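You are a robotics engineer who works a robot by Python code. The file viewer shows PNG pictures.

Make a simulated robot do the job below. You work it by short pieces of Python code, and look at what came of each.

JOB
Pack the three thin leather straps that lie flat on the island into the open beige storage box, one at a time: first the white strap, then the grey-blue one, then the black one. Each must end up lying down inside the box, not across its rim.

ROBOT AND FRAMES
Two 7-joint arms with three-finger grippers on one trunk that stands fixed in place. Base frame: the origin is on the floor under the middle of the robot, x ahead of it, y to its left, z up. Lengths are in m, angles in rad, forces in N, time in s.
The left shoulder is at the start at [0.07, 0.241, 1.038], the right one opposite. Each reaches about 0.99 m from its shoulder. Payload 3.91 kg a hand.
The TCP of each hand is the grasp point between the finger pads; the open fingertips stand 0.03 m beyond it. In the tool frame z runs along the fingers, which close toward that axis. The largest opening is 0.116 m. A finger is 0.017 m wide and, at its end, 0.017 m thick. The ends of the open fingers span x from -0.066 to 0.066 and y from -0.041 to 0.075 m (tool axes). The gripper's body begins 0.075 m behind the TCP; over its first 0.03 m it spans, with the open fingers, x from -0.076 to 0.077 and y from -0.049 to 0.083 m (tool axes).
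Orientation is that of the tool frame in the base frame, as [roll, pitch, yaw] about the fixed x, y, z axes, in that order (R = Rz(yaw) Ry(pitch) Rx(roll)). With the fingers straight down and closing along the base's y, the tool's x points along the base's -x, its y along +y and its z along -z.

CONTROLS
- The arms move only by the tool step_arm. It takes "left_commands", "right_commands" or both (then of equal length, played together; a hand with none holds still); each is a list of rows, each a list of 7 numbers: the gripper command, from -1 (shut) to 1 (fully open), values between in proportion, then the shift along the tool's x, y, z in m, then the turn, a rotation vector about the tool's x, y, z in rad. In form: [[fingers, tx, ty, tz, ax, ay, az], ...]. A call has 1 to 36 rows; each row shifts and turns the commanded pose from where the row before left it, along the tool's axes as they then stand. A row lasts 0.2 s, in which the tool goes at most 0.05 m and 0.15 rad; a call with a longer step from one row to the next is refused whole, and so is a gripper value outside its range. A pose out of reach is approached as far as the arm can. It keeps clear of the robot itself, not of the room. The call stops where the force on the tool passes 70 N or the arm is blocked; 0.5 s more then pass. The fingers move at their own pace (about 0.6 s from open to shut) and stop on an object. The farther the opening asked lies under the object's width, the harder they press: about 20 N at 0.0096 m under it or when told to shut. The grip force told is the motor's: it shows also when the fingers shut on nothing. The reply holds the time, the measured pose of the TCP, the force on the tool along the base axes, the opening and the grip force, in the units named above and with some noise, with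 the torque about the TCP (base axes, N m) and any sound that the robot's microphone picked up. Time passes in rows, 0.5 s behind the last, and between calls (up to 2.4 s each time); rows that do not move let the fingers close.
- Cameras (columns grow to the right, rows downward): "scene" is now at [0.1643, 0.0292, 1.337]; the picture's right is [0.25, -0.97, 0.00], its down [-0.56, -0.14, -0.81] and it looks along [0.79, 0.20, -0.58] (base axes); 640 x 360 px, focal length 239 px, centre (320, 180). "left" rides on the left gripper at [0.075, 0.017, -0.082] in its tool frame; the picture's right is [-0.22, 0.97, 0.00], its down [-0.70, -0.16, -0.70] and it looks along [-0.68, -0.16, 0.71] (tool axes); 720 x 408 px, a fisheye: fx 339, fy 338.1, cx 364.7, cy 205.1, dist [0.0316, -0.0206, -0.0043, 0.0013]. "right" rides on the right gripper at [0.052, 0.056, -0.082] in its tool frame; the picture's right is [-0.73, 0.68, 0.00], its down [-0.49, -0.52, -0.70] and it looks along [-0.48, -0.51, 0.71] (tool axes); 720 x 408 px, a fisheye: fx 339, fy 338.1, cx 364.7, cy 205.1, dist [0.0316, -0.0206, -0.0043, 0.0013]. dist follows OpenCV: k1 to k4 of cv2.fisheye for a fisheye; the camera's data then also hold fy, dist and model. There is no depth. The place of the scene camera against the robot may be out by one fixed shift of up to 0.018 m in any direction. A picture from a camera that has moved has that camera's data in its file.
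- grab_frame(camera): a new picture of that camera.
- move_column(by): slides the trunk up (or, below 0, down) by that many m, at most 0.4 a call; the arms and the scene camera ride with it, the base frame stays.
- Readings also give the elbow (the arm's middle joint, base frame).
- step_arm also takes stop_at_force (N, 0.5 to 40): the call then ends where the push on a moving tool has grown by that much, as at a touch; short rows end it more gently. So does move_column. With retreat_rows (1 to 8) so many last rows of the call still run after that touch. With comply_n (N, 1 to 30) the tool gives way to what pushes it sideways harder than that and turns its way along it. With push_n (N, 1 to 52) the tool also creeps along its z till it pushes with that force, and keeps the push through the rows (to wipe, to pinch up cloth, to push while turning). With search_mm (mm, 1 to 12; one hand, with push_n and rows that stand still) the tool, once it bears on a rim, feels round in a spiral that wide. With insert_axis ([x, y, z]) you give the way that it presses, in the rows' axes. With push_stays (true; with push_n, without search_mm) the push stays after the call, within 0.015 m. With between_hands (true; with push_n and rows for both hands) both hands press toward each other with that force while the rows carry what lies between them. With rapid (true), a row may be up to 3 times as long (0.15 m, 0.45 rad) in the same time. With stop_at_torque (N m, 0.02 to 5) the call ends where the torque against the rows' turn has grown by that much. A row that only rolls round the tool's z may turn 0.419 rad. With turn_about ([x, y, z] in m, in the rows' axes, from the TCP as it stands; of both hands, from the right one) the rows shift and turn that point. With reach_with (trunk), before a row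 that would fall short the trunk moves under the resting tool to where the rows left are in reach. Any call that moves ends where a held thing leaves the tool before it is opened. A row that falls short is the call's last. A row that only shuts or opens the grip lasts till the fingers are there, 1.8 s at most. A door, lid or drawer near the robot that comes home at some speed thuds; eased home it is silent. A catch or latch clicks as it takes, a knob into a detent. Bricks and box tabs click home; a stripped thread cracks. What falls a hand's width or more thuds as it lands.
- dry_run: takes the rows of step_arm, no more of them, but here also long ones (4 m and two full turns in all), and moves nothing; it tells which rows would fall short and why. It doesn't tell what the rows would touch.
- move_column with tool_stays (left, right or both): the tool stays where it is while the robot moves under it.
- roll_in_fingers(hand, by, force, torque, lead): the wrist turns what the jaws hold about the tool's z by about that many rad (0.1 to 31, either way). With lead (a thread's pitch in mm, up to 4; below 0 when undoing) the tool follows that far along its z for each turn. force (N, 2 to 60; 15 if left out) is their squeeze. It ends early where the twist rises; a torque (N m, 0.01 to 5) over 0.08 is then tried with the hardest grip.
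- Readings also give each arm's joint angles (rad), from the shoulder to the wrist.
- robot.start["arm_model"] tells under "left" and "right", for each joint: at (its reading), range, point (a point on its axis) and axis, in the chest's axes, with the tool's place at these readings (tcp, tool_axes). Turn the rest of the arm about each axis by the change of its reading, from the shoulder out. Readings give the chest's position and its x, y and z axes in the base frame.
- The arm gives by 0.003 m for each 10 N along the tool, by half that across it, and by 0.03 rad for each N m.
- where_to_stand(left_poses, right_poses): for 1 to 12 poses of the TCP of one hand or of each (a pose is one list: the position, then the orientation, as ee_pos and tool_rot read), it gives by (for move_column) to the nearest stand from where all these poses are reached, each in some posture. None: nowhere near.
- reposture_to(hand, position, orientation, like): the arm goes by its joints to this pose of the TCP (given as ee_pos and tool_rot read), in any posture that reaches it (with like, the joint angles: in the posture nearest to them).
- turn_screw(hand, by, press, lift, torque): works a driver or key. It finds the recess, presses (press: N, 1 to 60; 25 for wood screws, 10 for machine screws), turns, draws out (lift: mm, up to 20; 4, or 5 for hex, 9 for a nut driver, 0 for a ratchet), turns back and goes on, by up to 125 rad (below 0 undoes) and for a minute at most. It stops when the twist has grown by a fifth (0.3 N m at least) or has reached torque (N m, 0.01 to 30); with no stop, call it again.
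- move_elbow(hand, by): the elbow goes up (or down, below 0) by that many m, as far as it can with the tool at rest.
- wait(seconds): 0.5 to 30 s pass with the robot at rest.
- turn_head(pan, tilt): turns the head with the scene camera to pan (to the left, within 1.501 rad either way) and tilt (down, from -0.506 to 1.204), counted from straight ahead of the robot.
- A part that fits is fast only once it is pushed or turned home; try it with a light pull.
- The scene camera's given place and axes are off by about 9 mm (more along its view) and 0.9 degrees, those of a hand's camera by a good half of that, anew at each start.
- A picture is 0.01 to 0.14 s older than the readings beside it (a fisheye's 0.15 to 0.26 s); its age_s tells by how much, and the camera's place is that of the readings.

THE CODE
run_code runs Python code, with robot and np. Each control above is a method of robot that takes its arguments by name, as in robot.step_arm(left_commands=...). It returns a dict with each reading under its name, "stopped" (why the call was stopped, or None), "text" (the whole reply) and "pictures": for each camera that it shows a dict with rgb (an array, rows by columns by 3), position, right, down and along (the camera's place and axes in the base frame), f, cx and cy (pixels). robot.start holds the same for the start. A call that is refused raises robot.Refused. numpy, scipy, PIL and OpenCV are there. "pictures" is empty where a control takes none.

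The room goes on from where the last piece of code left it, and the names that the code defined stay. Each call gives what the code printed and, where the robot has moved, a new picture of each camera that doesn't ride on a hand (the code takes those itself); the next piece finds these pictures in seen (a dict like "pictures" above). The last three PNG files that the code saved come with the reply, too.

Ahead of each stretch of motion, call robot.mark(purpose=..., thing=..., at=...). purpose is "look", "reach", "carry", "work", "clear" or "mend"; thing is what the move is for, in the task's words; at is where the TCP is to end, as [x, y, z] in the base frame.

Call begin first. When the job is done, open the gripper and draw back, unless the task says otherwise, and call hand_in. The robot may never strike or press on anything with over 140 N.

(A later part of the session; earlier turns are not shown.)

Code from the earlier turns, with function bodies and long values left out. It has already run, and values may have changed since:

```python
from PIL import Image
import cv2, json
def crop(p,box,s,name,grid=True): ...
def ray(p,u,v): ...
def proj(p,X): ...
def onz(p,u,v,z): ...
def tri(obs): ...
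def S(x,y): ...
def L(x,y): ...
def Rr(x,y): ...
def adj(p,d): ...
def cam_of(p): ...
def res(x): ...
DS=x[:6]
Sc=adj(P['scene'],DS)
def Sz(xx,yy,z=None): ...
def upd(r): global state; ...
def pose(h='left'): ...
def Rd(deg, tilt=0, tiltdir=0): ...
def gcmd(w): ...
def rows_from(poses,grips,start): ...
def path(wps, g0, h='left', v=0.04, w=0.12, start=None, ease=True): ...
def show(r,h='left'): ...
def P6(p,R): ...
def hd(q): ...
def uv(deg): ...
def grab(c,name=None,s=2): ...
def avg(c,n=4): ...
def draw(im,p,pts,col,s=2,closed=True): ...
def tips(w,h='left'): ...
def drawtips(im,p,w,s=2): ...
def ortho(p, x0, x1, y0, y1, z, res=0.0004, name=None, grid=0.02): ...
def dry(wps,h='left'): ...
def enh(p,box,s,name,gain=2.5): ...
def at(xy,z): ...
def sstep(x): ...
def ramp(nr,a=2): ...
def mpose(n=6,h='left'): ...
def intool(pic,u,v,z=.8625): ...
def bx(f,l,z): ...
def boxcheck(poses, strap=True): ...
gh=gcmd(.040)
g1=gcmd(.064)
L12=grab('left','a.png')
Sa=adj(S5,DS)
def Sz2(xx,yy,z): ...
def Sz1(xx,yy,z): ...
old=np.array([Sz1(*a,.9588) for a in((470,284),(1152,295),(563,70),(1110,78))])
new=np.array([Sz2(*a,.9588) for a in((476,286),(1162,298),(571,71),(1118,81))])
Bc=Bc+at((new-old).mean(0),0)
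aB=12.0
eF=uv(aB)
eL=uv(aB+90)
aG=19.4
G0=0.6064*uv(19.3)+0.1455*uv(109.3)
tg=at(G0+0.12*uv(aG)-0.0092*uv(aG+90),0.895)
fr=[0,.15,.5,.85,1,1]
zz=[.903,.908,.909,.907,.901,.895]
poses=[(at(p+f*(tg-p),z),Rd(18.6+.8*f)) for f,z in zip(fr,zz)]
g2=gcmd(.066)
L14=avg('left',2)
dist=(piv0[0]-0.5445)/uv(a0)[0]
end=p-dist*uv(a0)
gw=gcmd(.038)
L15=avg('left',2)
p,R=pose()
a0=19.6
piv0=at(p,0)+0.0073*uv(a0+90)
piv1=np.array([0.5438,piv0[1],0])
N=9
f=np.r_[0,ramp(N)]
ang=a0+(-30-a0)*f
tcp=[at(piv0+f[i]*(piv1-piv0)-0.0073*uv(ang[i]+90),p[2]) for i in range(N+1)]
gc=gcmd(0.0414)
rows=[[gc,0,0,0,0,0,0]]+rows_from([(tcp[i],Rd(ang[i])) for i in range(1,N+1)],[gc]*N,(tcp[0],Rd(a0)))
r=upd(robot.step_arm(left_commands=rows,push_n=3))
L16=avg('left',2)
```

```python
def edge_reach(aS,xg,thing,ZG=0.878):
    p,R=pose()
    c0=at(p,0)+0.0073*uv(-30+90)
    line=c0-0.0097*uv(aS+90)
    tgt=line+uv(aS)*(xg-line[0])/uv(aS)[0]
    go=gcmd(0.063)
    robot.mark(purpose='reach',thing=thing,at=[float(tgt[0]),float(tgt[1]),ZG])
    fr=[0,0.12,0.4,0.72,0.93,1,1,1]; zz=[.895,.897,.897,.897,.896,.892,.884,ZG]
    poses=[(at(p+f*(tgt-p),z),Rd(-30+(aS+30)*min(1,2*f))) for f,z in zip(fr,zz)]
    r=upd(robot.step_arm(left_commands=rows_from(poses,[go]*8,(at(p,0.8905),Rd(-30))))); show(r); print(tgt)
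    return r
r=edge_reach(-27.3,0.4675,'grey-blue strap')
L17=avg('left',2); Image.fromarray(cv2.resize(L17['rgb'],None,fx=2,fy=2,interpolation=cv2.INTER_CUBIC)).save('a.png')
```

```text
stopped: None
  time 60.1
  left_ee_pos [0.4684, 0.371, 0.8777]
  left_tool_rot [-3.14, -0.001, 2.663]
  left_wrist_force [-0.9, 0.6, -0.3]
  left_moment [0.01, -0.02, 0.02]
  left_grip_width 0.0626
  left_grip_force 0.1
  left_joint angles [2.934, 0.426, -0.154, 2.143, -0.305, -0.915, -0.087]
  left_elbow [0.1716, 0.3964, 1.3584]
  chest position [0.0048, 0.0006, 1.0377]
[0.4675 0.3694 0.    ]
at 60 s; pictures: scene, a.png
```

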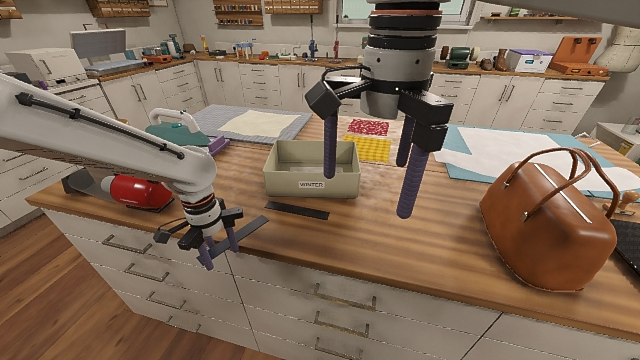

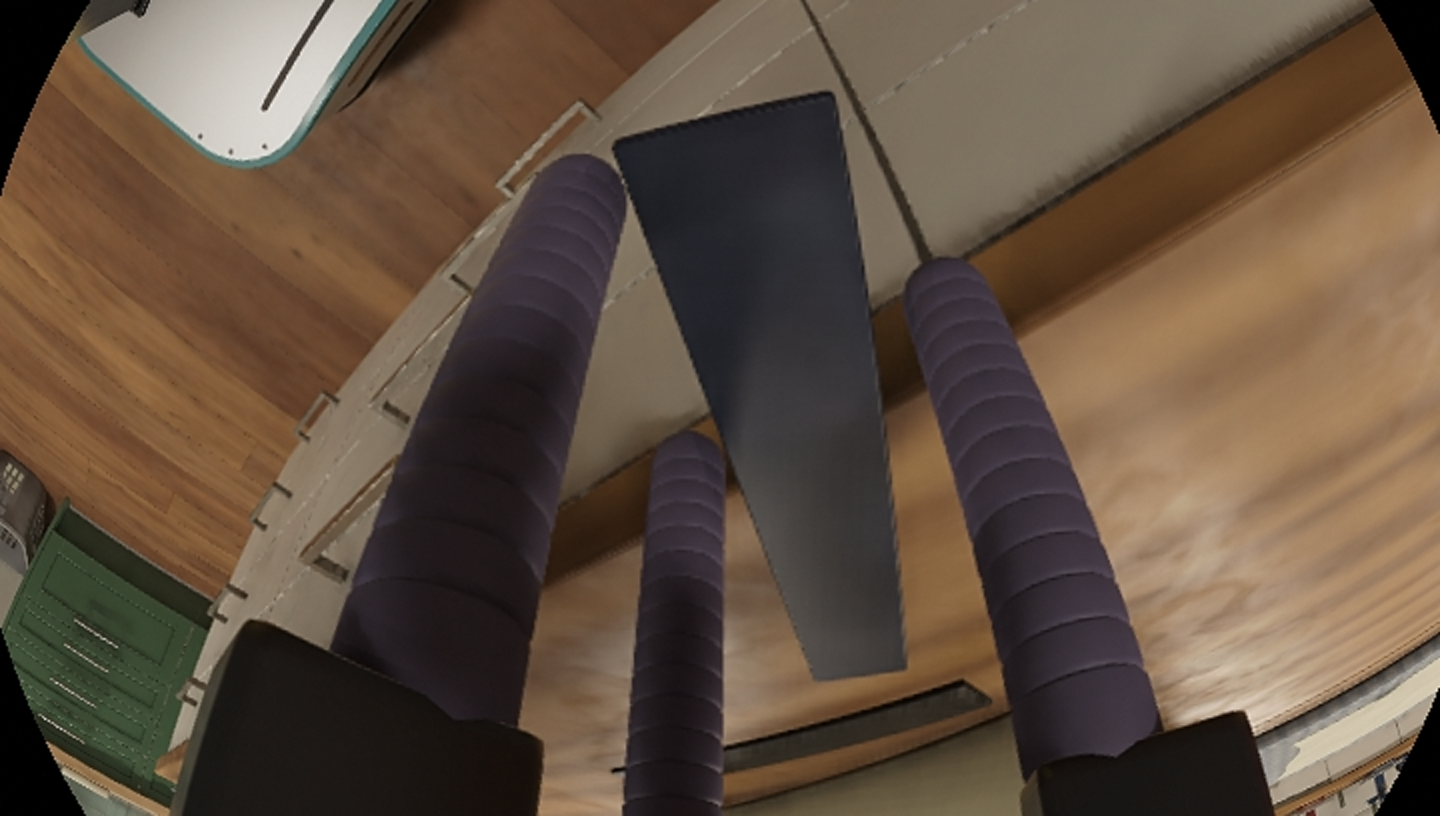

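```python
p,R=pose()
robot.mark(purpose='reach',thing='grey-blue strap',at=list(map(float,p)))
r=upd(robot.step_arm(left_commands=[[gcmd(.052),0,0,0,0,0,0],[gh,0,0,0,0,0,0]])); show(r)
L18=grab('left','a.png')
for z in(.862,.866,.87):
    q=np.array([onz(L12,a/2-.25,b/2-.25,z) for a,b in((738,18),(830,14),(814,415),(751,428))])
    print(z,np.linalg.norm(q[0]-q[3]),np.linalg.norm(q[1]-q[2]),((q-Bc)@eF).round(3),((q-Bc)@eL).round(3))
p,R=pose()
RB=Rd(aB-90,12,aB); fB=-0.008
wps=[(at(p,.905),R,gh),(p+[0.03,-0.005,0.085],Rd(-33,1,aB),gh),([.645,.315,1.025],Rd(-60,7,aB),gh),(bx(fB-.04,.05,1.024),Rd(-77,11,aB),gh),(bx(fB-.005,.047,.975),RB,gh),(bx(fB,.047,.925),RB,gh),(bx(fB,.047,.900),RB,gh)]
rows,poses=path(wps,gh,v=0.036,w=0.1)
print(len(rows),boxcheck(poses)); d=robot.dry_run(left_commands=rows)['text']; print(d); print([round(q[0][2],3) for q in poses])
```

```text
stopped: None
  time 60.8
  left_ee_pos [0.4673, 0.3714, 0.8774]
  left_tool_rot [-3.138, -0.002, 2.661]
  left_wrist_force [1.3, -0.5, -0.5]
  left_moment [0.01, 0.0, -0.01]
  left_grip_width 0.0496
  left_grip_force 19.7
  left_joint angles [2.934, 0.428, -0.154, 2.143, -0.304, -0.916, -0.089]
  left_elbow [0.1676, 0.398, 1.3589]
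  chest position [0.0045, 0.0008, 1.0377]
0.862 0.20604965873109063 0.20574708906298134 [0.031 0.066 0.071 0.036] [ 0.088  0.089 -0.117 -0.118]
0.866 0.20261978509428516 0.20232225195831247 [0.03  0.064 0.07  0.035] [ 0.089  0.089 -0.113 -0.113]
0.87 0.1991899114574796 0.19889741485364362 [0.029 0.063 0.068 0.034] [ 0.09   0.09  -0.109 -0.109]
18 [0.087, 0.085, 0.074, 0.06, 0.049, 0.047, 0.051, 0.055, 0.046, 0.038, 0.035, 0.031, 0.045, 0.038, 0.025, 0.025, 0.025, 0.014]
every row is in reach
[np.float64(0.893), np.float64(0.919), np.float64(0.949), np.float64(0.972), np.float64(0.991), np.float64(1.005), np.float64(1.016), np.float64(1.023), np.float64(1.025), np.float64(1.025), np.float64(1.025), np.float64(1.025), np.float64(1.024), np.float64(1.006), np.float64(0.976), np.float64(0.942), np.float64(0.915), np.float64(0.9)]
at 61 s; pictures: scene, a.png
```

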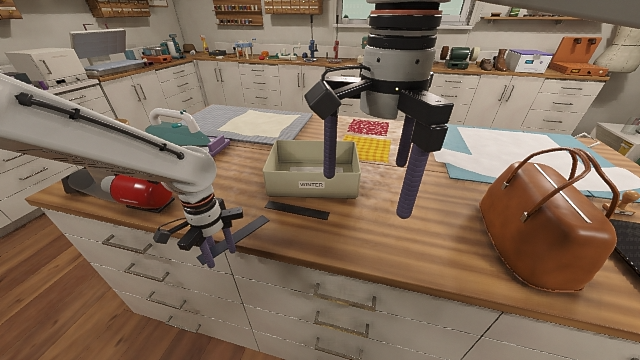

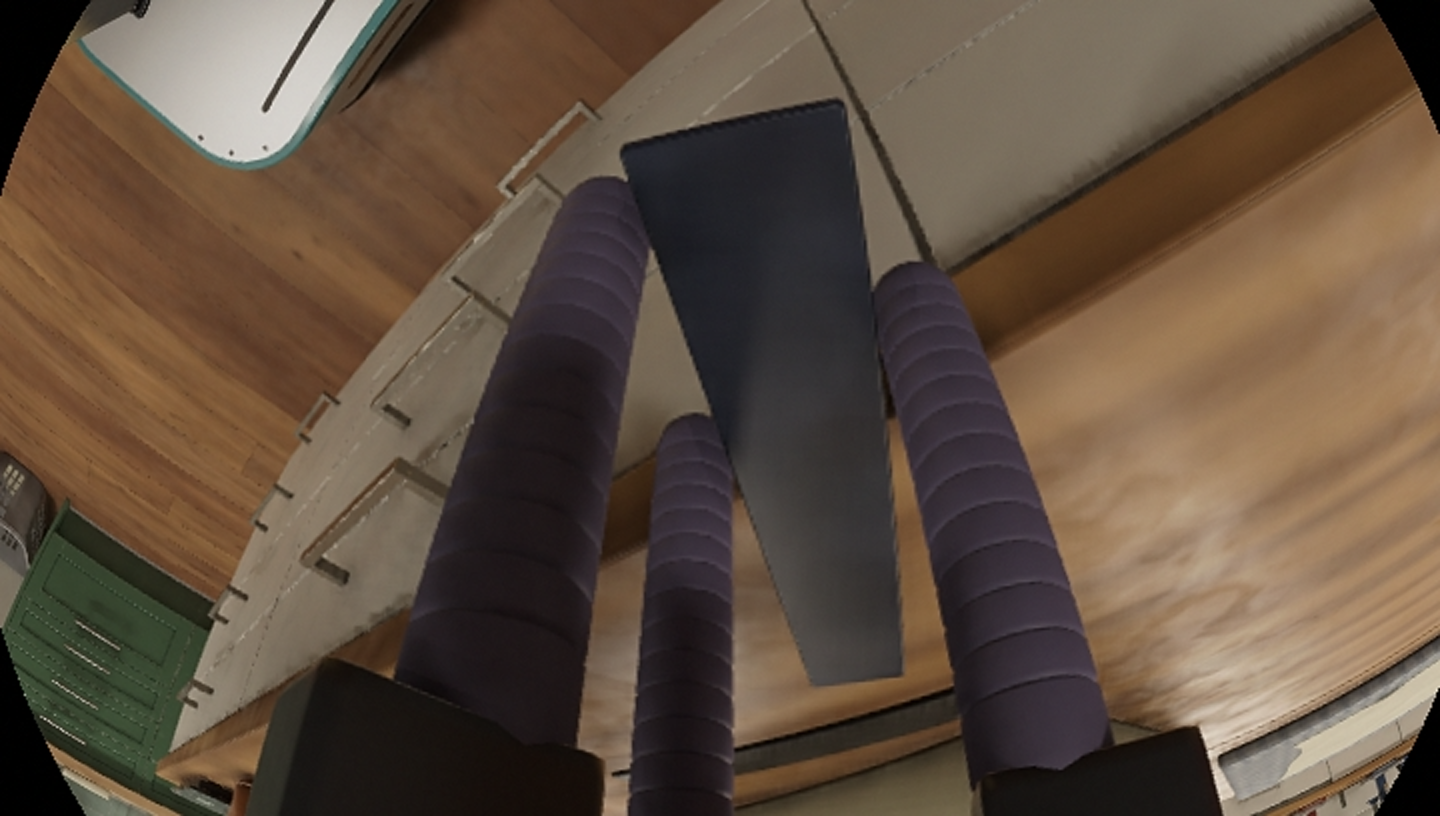

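```python
lB=0.043
wps=[(at(p,.905),R,gh),(p+[0.03,-0.005,0.085],Rd(-33,1,aB),gh),([.645,.315,1.025],Rd(-60,7,aB),gh),(bx(fB-.04,.05,1.024),Rd(-77,11,aB),gh),(bx(fB-.005,lB+.003,.975),RB,gh),(bx(fB,lB,.93),RB,gh),(bx(fB,lB,.905),RB,gh)]
rows,poses=path(wps,gh,v=0.036,w=0.1)
fin=(bx(fB,lB,.8995),RB)
rows+=rows_from([fin],[gh],poses[-1])
print(boxcheck(poses+[fin]))
robot.mark(purpose='carry',thing='grey-blue strap',at=list(map(float,fin[0])))
r=upd(robot.step_arm(left_commands=rows)); show(r); print(fin[0])
L19=grab('left','a.png'); S6=avg('scene',2); crop(S6,(195,100,375,245),7,'b.png')
```

```text
[0.087, 0.085, 0.073, 0.057, 0.048, 0.048, 0.052, 0.056, 0.04, 0.041, 0.031, 0.038, 0.045, 0.025, 0.022, 0.021, 0.02, 0.015]
stopped: None
  time 65.3
  left_ee_pos [0.8244, 0.2656, 0.9012]
  left_tool_rot [2.933, 0.0, 1.778]
  left_wrist_force [0.0, -0.4, -1.2]
  left_moment [-0.02, 0.0, -0.01]
  left_grip_width 0.0492
  left_grip_force 19.0
  left_joint angles [2.166, 0.08, 0.112, 0.927, 0.131, -1.222, -0.958]
  left_elbow [0.3949, 0.2661, 1.22]
  chest position [0.0038, 0.0005, 1.0388]
[0.8239 0.2683 0.8995]
at 65 s; pictures: scene, a.png, b.png
```

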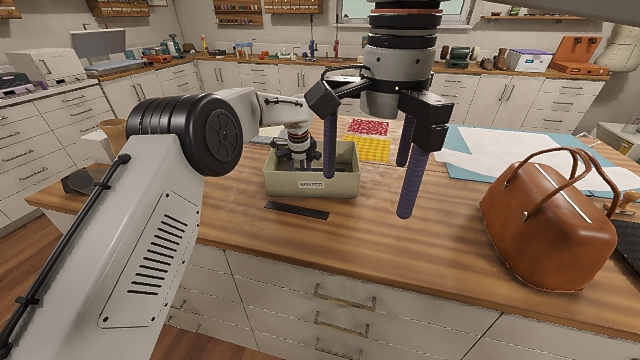

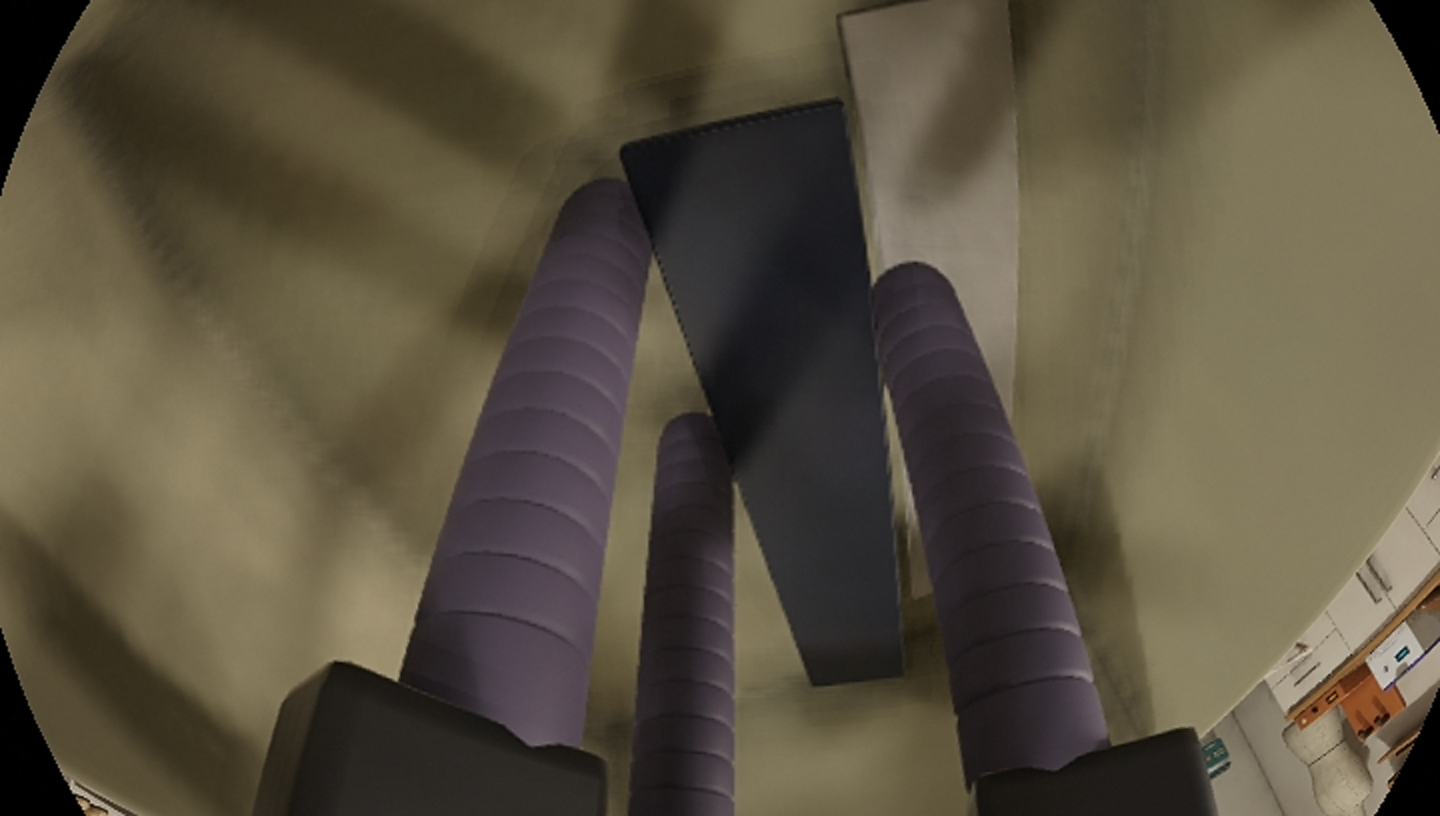

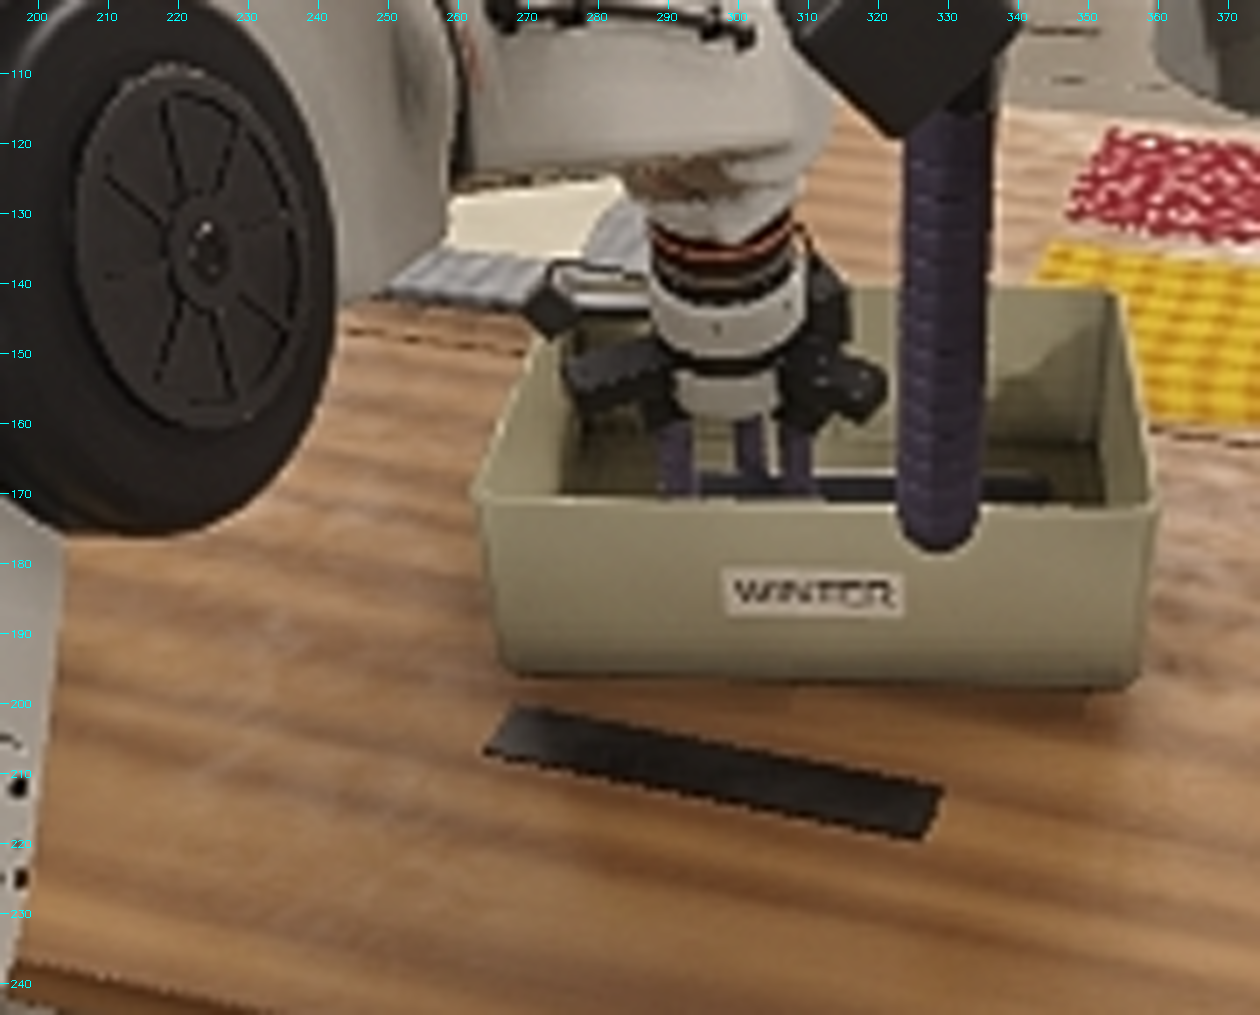

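```python
p,R=pose()
top=bx(fB-.03,.035,1.022); Rt=Rd(-81,10,aB)
robot.mark(purpose='clear',thing='grey-blue strap',at=list(map(float,top)))
rows,poses=path([(bx(fB-.006,lB-.004,.96),R,g1),(top,Rt,g1)],g1,v=0.04,w=0.135,start=(p,R))
rows=[[g1,0,0,0,0,0,0]]*2+rows
print(boxcheck(poses,False))
r=upd(robot.step_arm(left_commands=rows)); show(r)
L20=grab('left','a.png'); S7=avg('scene',3); ortho(adj(S7,DS),.46,.80,.04,.52,.8625,res=0.0004,name='b.png');
```

```text
[0.033, 0.055, 0.061, 0.055, 0.054]
stopped: None
  time 67.5
  left_ee_pos [0.7953, 0.2587, 1.0234]
  left_tool_rot [2.963, -0.005, 1.732]
  left_wrist_force [0.0, -0.1, -1.0]
  left_moment [-0.02, -0.01, -0.01]
  left_grip_width 0.0645
  left_grip_force 0.1
  left_joint angles [2.332, 0.091, 0.154, 0.908, 0.208, -1.494, -0.901]
  left_elbow [0.3614, 0.2697, 1.2698]
  chest position [0.0036, 0.0005, 1.0388]
at 68 s; pictures: scene, a.png, b.png
```

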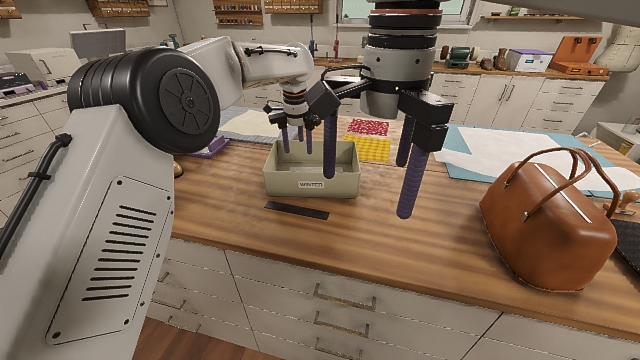

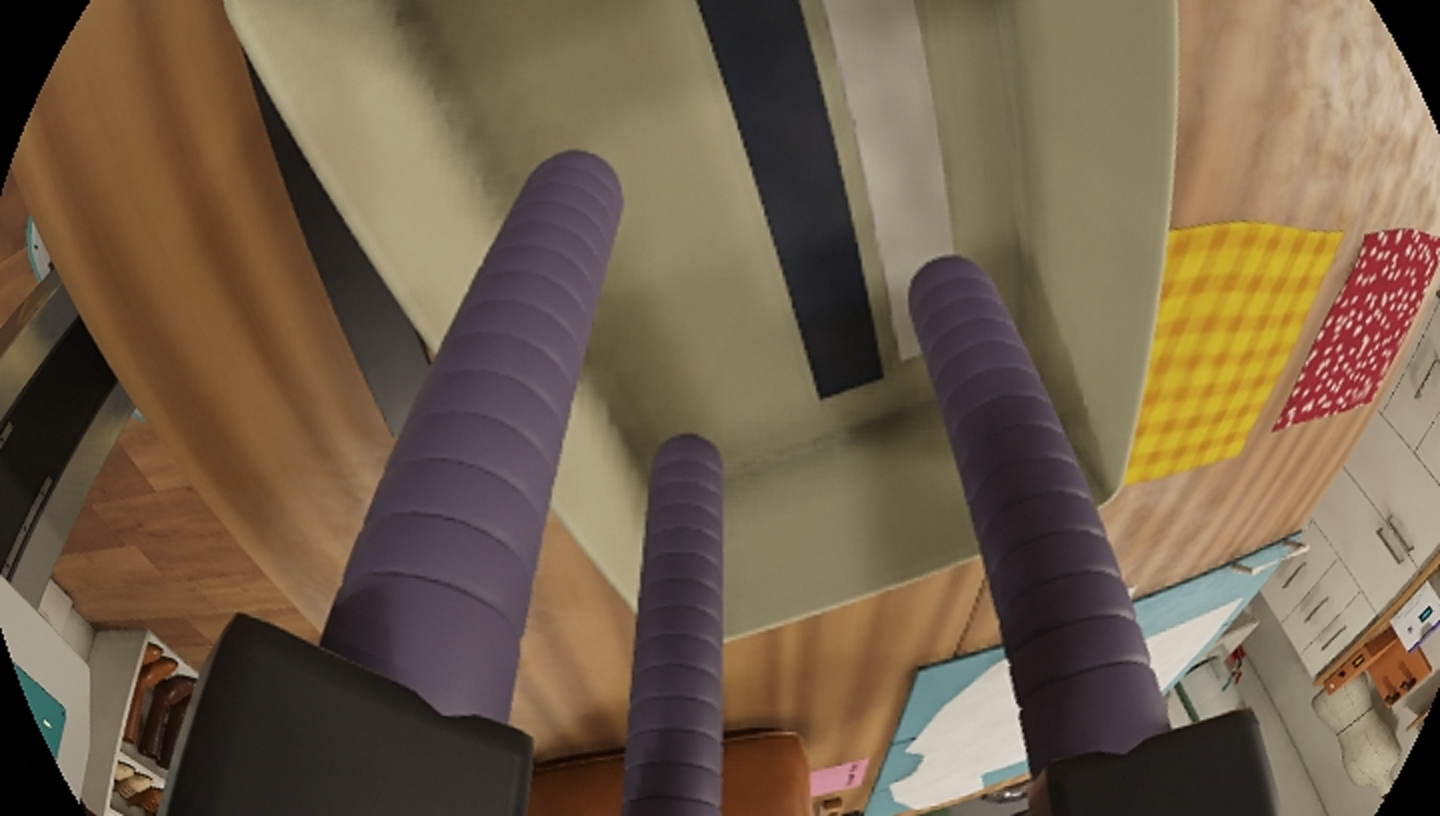

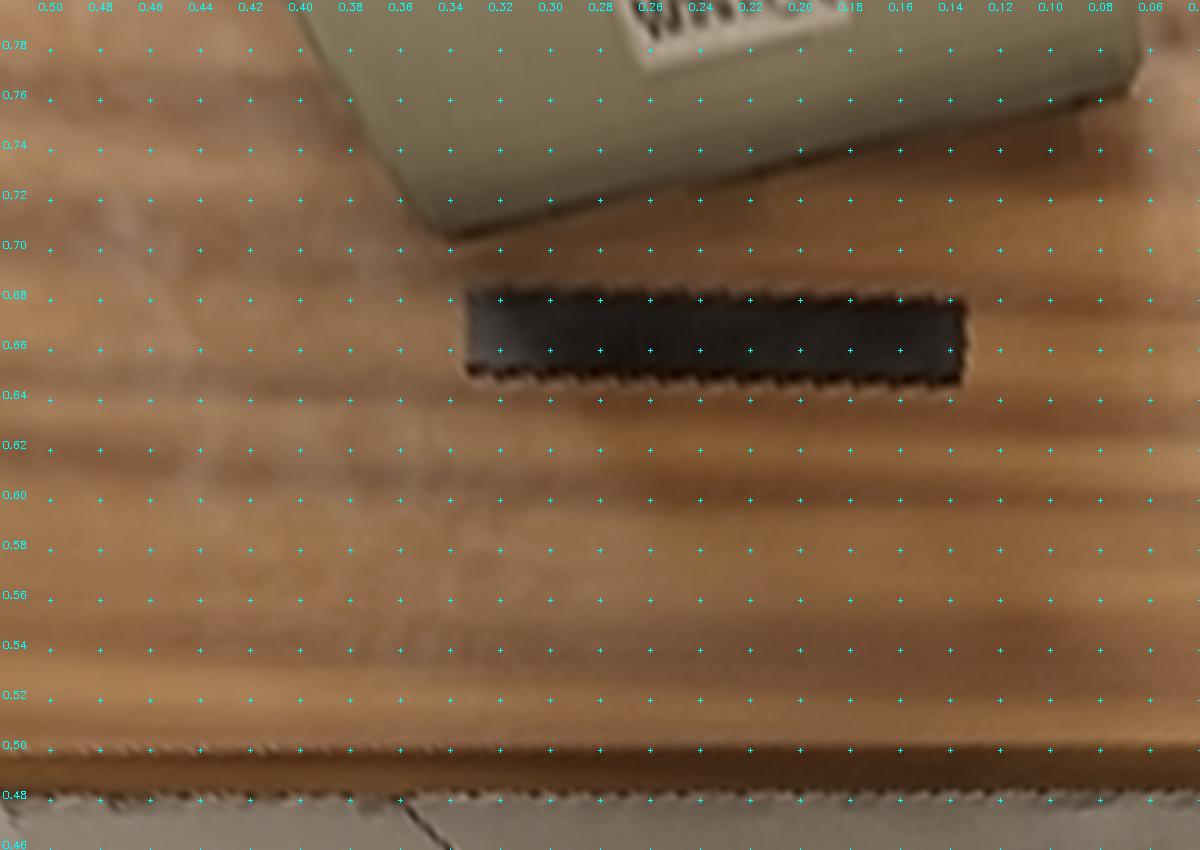

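```python
aK=-91.4; K0=np.array([0.667,0.3345,0])
tg=at(K0+0.122*uv(aK)-0.0097*uv(aK+90),0.8945)
rows,poses=path([([.70,.228,1.022],Rd(-87,4,aB),g1),(tg+[0.002,0.001,0.075],Rd(aK),g1),(tg+[0,0,.006],Rd(aK),g1)],g1,v=0.036,w=0.12)
rows+=rows_from([(tg,Rd(aK))],[g1],poses[-1]); poses.append((tg,Rd(aK)))
bc=boxcheck(poses,False); print(bc); d=robot.dry_run(left_commands=rows)['text']; print(d)
print(dry([(tg,Rd(aK)),([.57,.21,.891],Rd(-80)),([.54,.19,.891],Rd(-28)),([.468,.225,.878],Rd(-30))]))
if d.startswith('every row') and min(bc)>0.007:
    robot.mark(purpose='reach',thing='black strap',at=list(map(float,tg)))
    r=upd(robot.step_arm(left_commands=rows)); show(r); print(tg)
    L21=avg('left',2); Image.fromarray(cv2.resize(L21['rgb'],None,fx=2,fy=2,interpolation=cv2.INTER_CUBIC)).save('a.png')
    ortho(L21,.52,.78,.08,.34,.8625,res=0.00025,name='b.png');
```

```text
[0.044, 0.031, 0.034, 0.032, 0.027, 0.037, 0.039, 0.03, 0.016, 0.01]
every row is in reach
every row is in reach
stopped: None
  time 69.9
  left_ee_pos [0.6523, 0.2128, 0.8943]
  left_tool_rot [-3.141, -0.006, 1.549]
  left_wrist_force [0.4, -0.9, 0.1]
  left_moment [0.0, -0.01, 0.0]
  left_grip_width 0.0645
  left_grip_force 0.1
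  left_joint angles [2.508, 0.101, 0.173, 1.566, 0.075, -1.133, -1.073]
  left_elbow [0.3123, 0.2736, 1.3157]
  chest position [0.0041, 0.0009, 1.0395]
[0.6543 0.2128 0.8945]
at 70 s; pictures: scene, a.png, b.png
```

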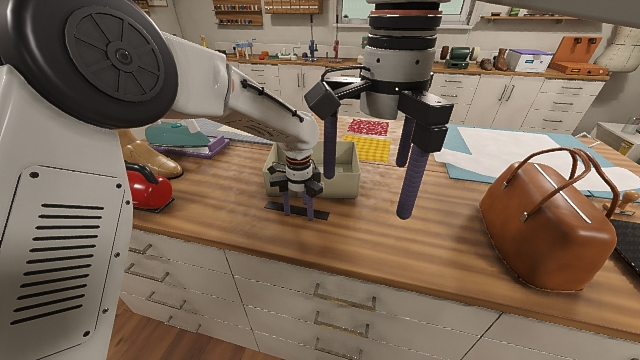

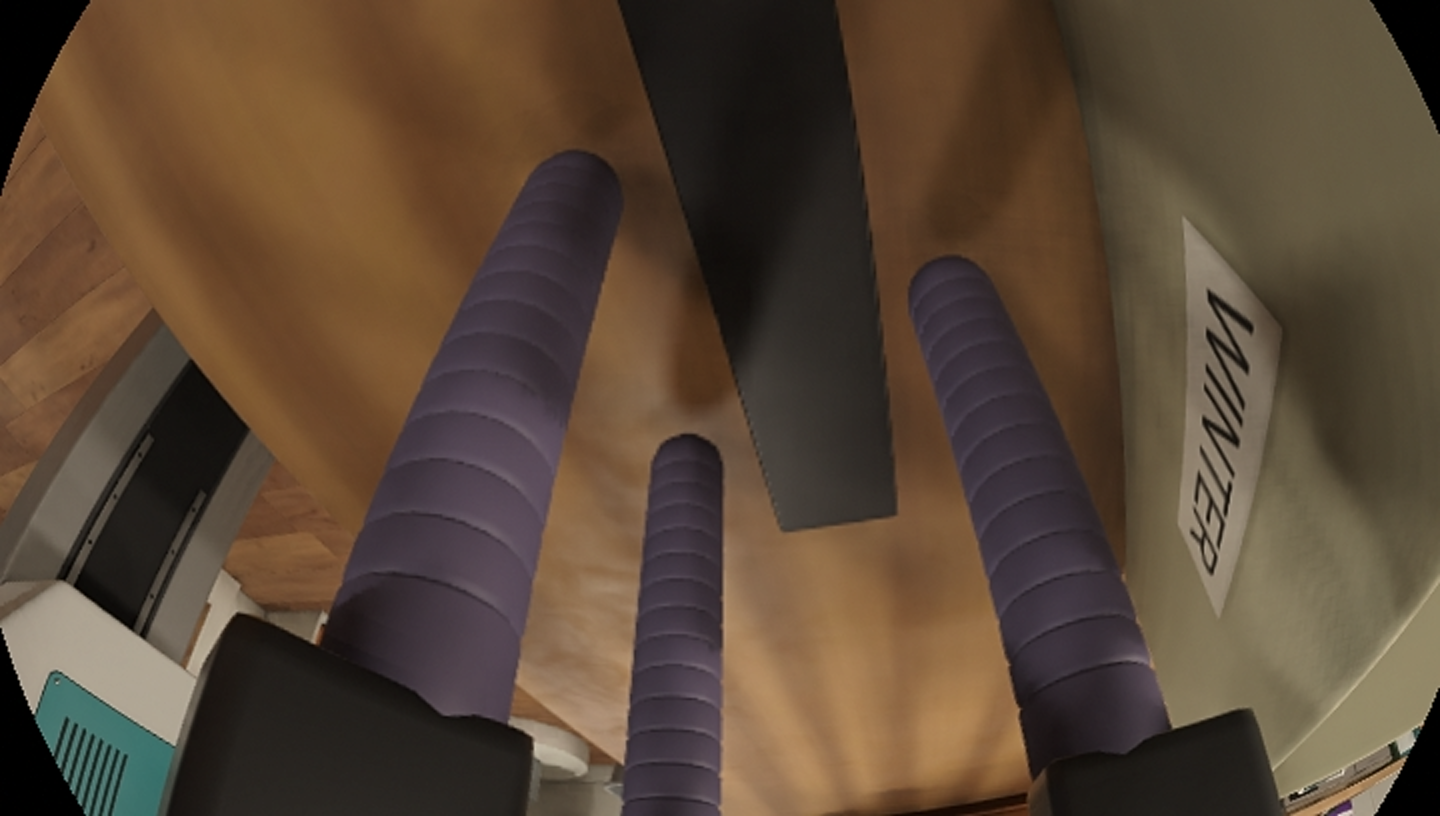

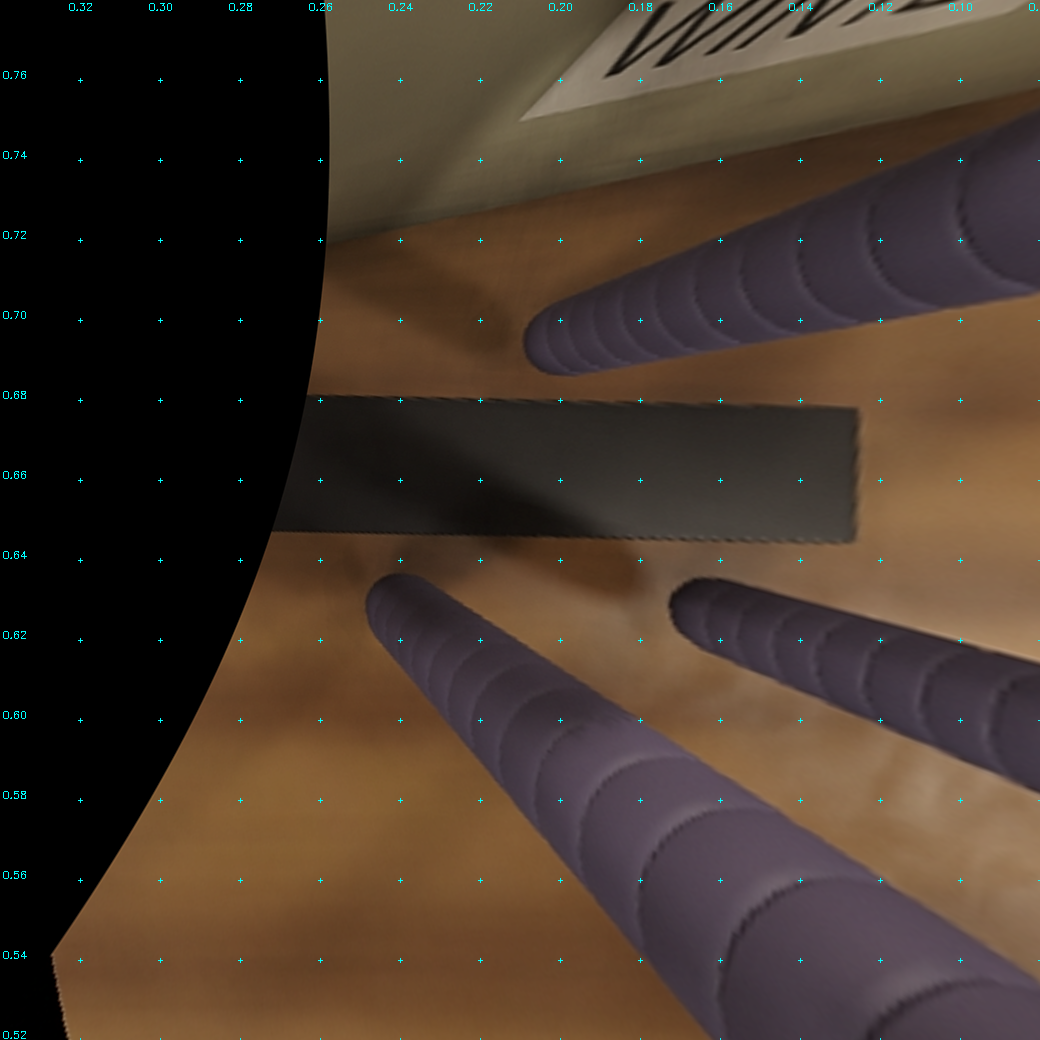

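```python
p,R=pose(); a0=aK; a1=-27.5
p1=p+0.004*uv(a0)+0.0015*uv(a0+90)
piv0=at(p1,0)+0.0073*uv(a0+90)
N=14
ang=np.r_[[a0]*4,a0+(a1-a0)*ramp(N-3)]
lat=np.r_[0,ramp(9),np.ones(N-9)]
d=np.zeros((N+1,3))
for i in range(1,N+1): d[i]=d[i-1]+uv((ang[i]+ang[i-1])/2+90)*(lat[i]-lat[i-1])
d*=(0.5425-piv0[0])/d[-1,0]
tcp=[at(piv0+d[i]-0.0073*uv(ang[i]+90),p[2]) for i in range(N+1)]
gc=gcmd(0.0412)
rows=[[gcmd(.060),-0.003,0.001,0.0025,0,0,0],[gcmd(.050),-0.001,0.0005,0.001,0,0,0],[gc,0,0,0,0,0,0]]+rows_from([(tcp[i],Rd(ang[i])) for i in range(1,N+1)],[gc]*N,(tcp[0],Rd(a0)))
print(tcp[-1],np.abs(np.array(rows)[:,1:]).max(0))
robot.mark(purpose='work',thing='black strap',at=[float(tcp[-1][0]),float(tcp[-1][1]),0.891])
r=upd(robot.step_arm(left_commands=rows,push_n=3)); show(r)
L22=avg('left',2); Image.fromarray(cv2.resize(L22['rgb'],None,fx=2,fy=2,interpolation=cv2.INTER_CUBIC)).save('a.png')
ortho(L22,.42,.68,.06,.32,.8625,res=0.00025,name='b.png')
ortho(adj(avg('scene',2),DS),.42,.68,.06,.32,.8625,res=0.00025,name='c.png');
```

```text
[0.5391 0.1868 0.8943] [0.003  0.0173 0.0025 0.     0.     0.1239]
stopped: None
  time 73.8
  left_ee_pos [0.5388, 0.1872, 0.892]
  left_tool_rot [3.132, -0.004, 2.655]
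  left_wrist_force [-0.3, -0.9, 2.9]
  left_moment [-0.05, -0.06, -0.06]
  left_grip_width 0.0418
  left_grip_force 0.4
  left_joint angles [2.768, -0.159, 0.042, 1.967, 0.417, -0.929, -0.264]
  left_elbow [0.2332, 0.1796, 1.3677]
  chest position [0.0027, 0.0003, 1.0378]
at 74 s; pictures: scene, a.png, b.png, c.png
```

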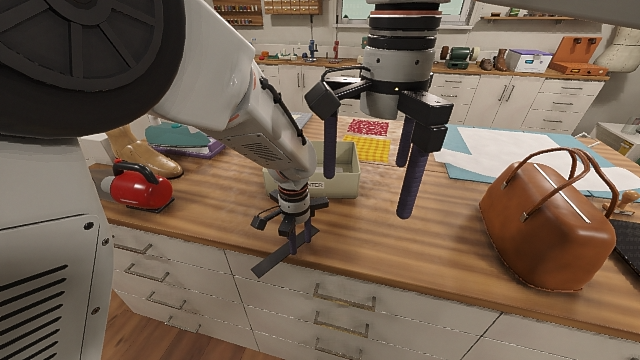

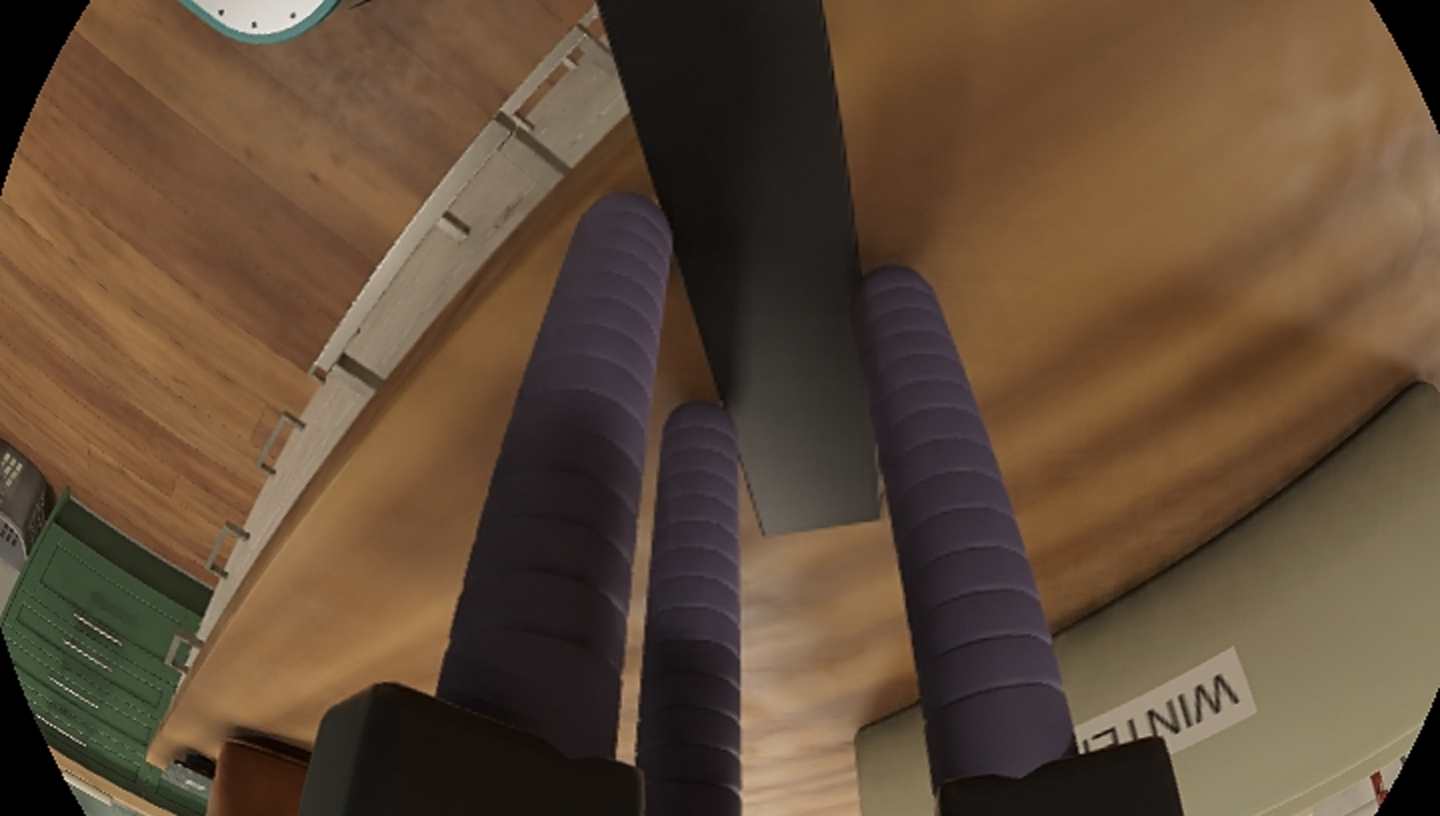

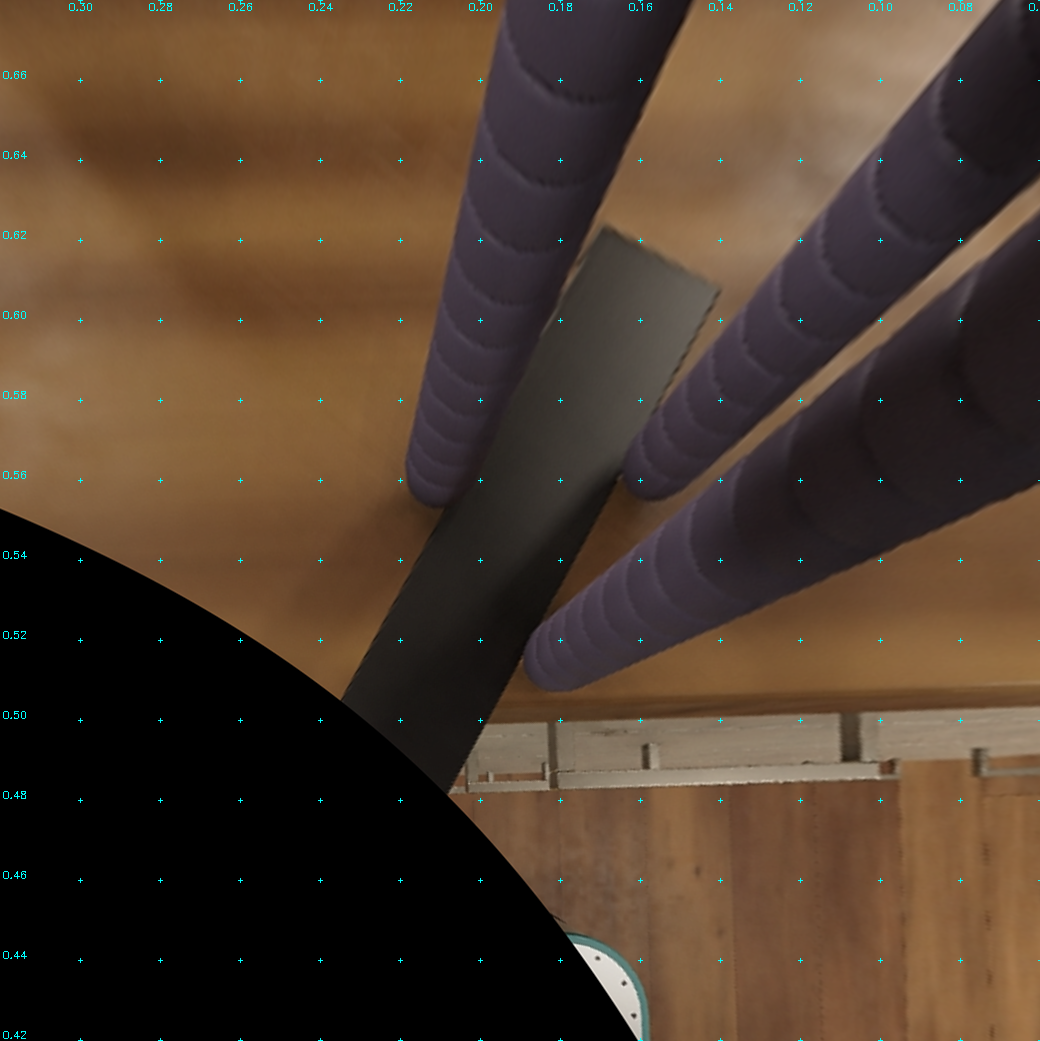

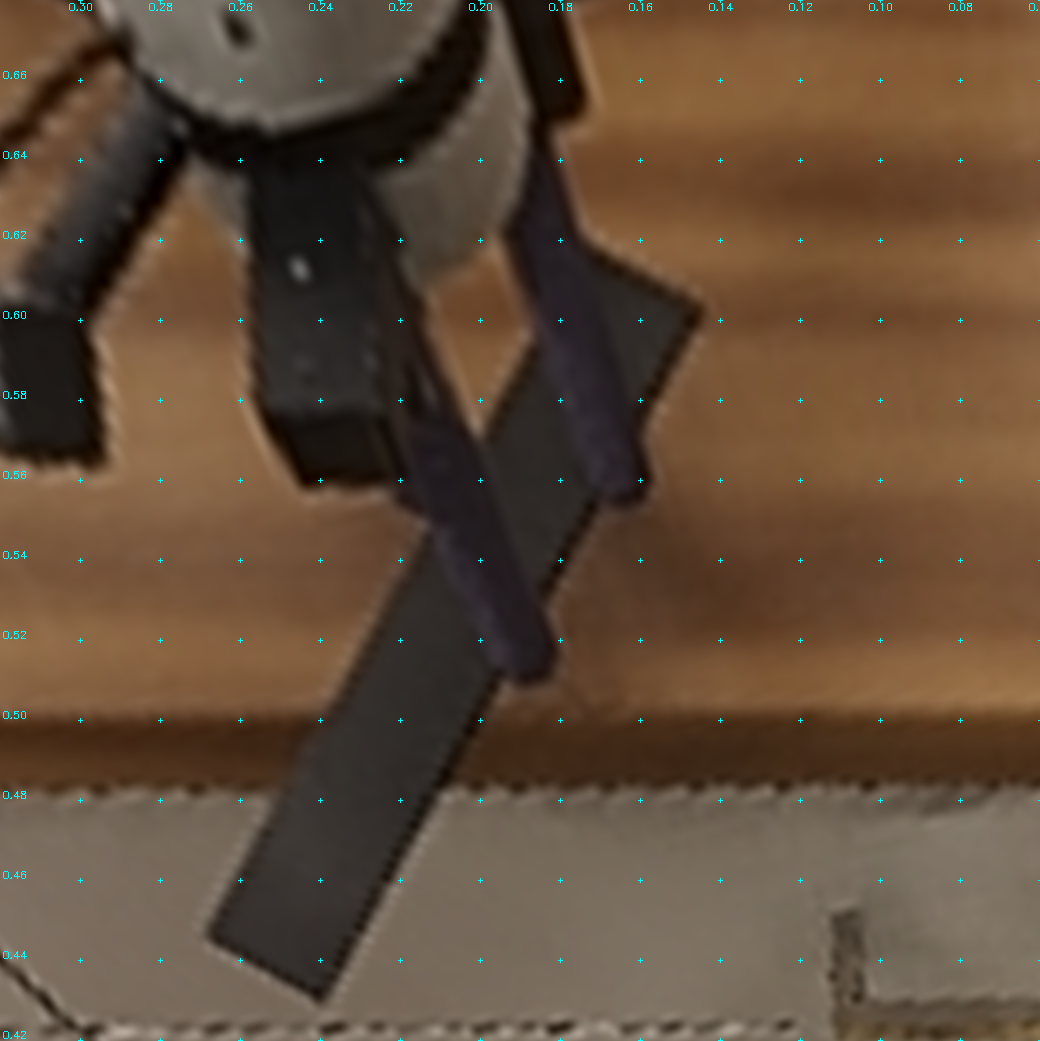

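```python
p,R=pose(); aH=-27.6; aS=-28.7; ZG=0.878
line=at(p,0)+0.0078*uv(aH+90)-0.0097*uv(aS+90)
tgt=line+uv(aS)*(0.468-line[0])/uv(aS)[0]
go=gcmd(0.063)
fr=[0,0.12,0.4,0.72,0.93,1,1,1]; zz=[.895,.897,.897,.897,.896,.892,.884,ZG]
poses=[(at(p+f*(tgt-p),z),Rd(aH+(aS-aH)*min(1,2*f))) for f,z in zip(fr,zz)]
rows=rows_from(poses,[go]*8,(at(p,0.8907),Rd(aH)))
d=robot.dry_run(left_commands=rows)['text']; print(d)
if d.startswith('every row'):
    robot.mark(purpose='reach',thing='black strap',at=[float(tgt[0]),float(tgt[1]),ZG])
    r=upd(robot.step_arm(left_commands=rows)); show(r); print(tgt)
    L23=avg('left',2); Image.fromarray(cv2.resize(L23['rgb'],None,fx=2,fy=2,interpolation=cv2.INTER_CUBIC)).save('a.png')
```

```text
every row is in reach
stopped: None
  time 75.7
  left_ee_pos [0.4676, 0.2233, 0.8783]
  left_tool_rot [3.137, -0.006, 2.644]
  left_wrist_force [0.2, -0.1, -0.4]
  left_moment [0.02, -0.01, 0.0]
  left_grip_width 0.0626
  left_grip_force 0.1
  left_joint angles [2.883, -0.099, 0.01, 2.203, 0.346, -0.792, -0.365]
  left_elbow [0.195, 0.2055, 1.3883]
  chest position [0.003, 0.0007, 1.0377]
[0.468  0.2238 0.    ]
at 76 s; pictures: scene, a.png
```

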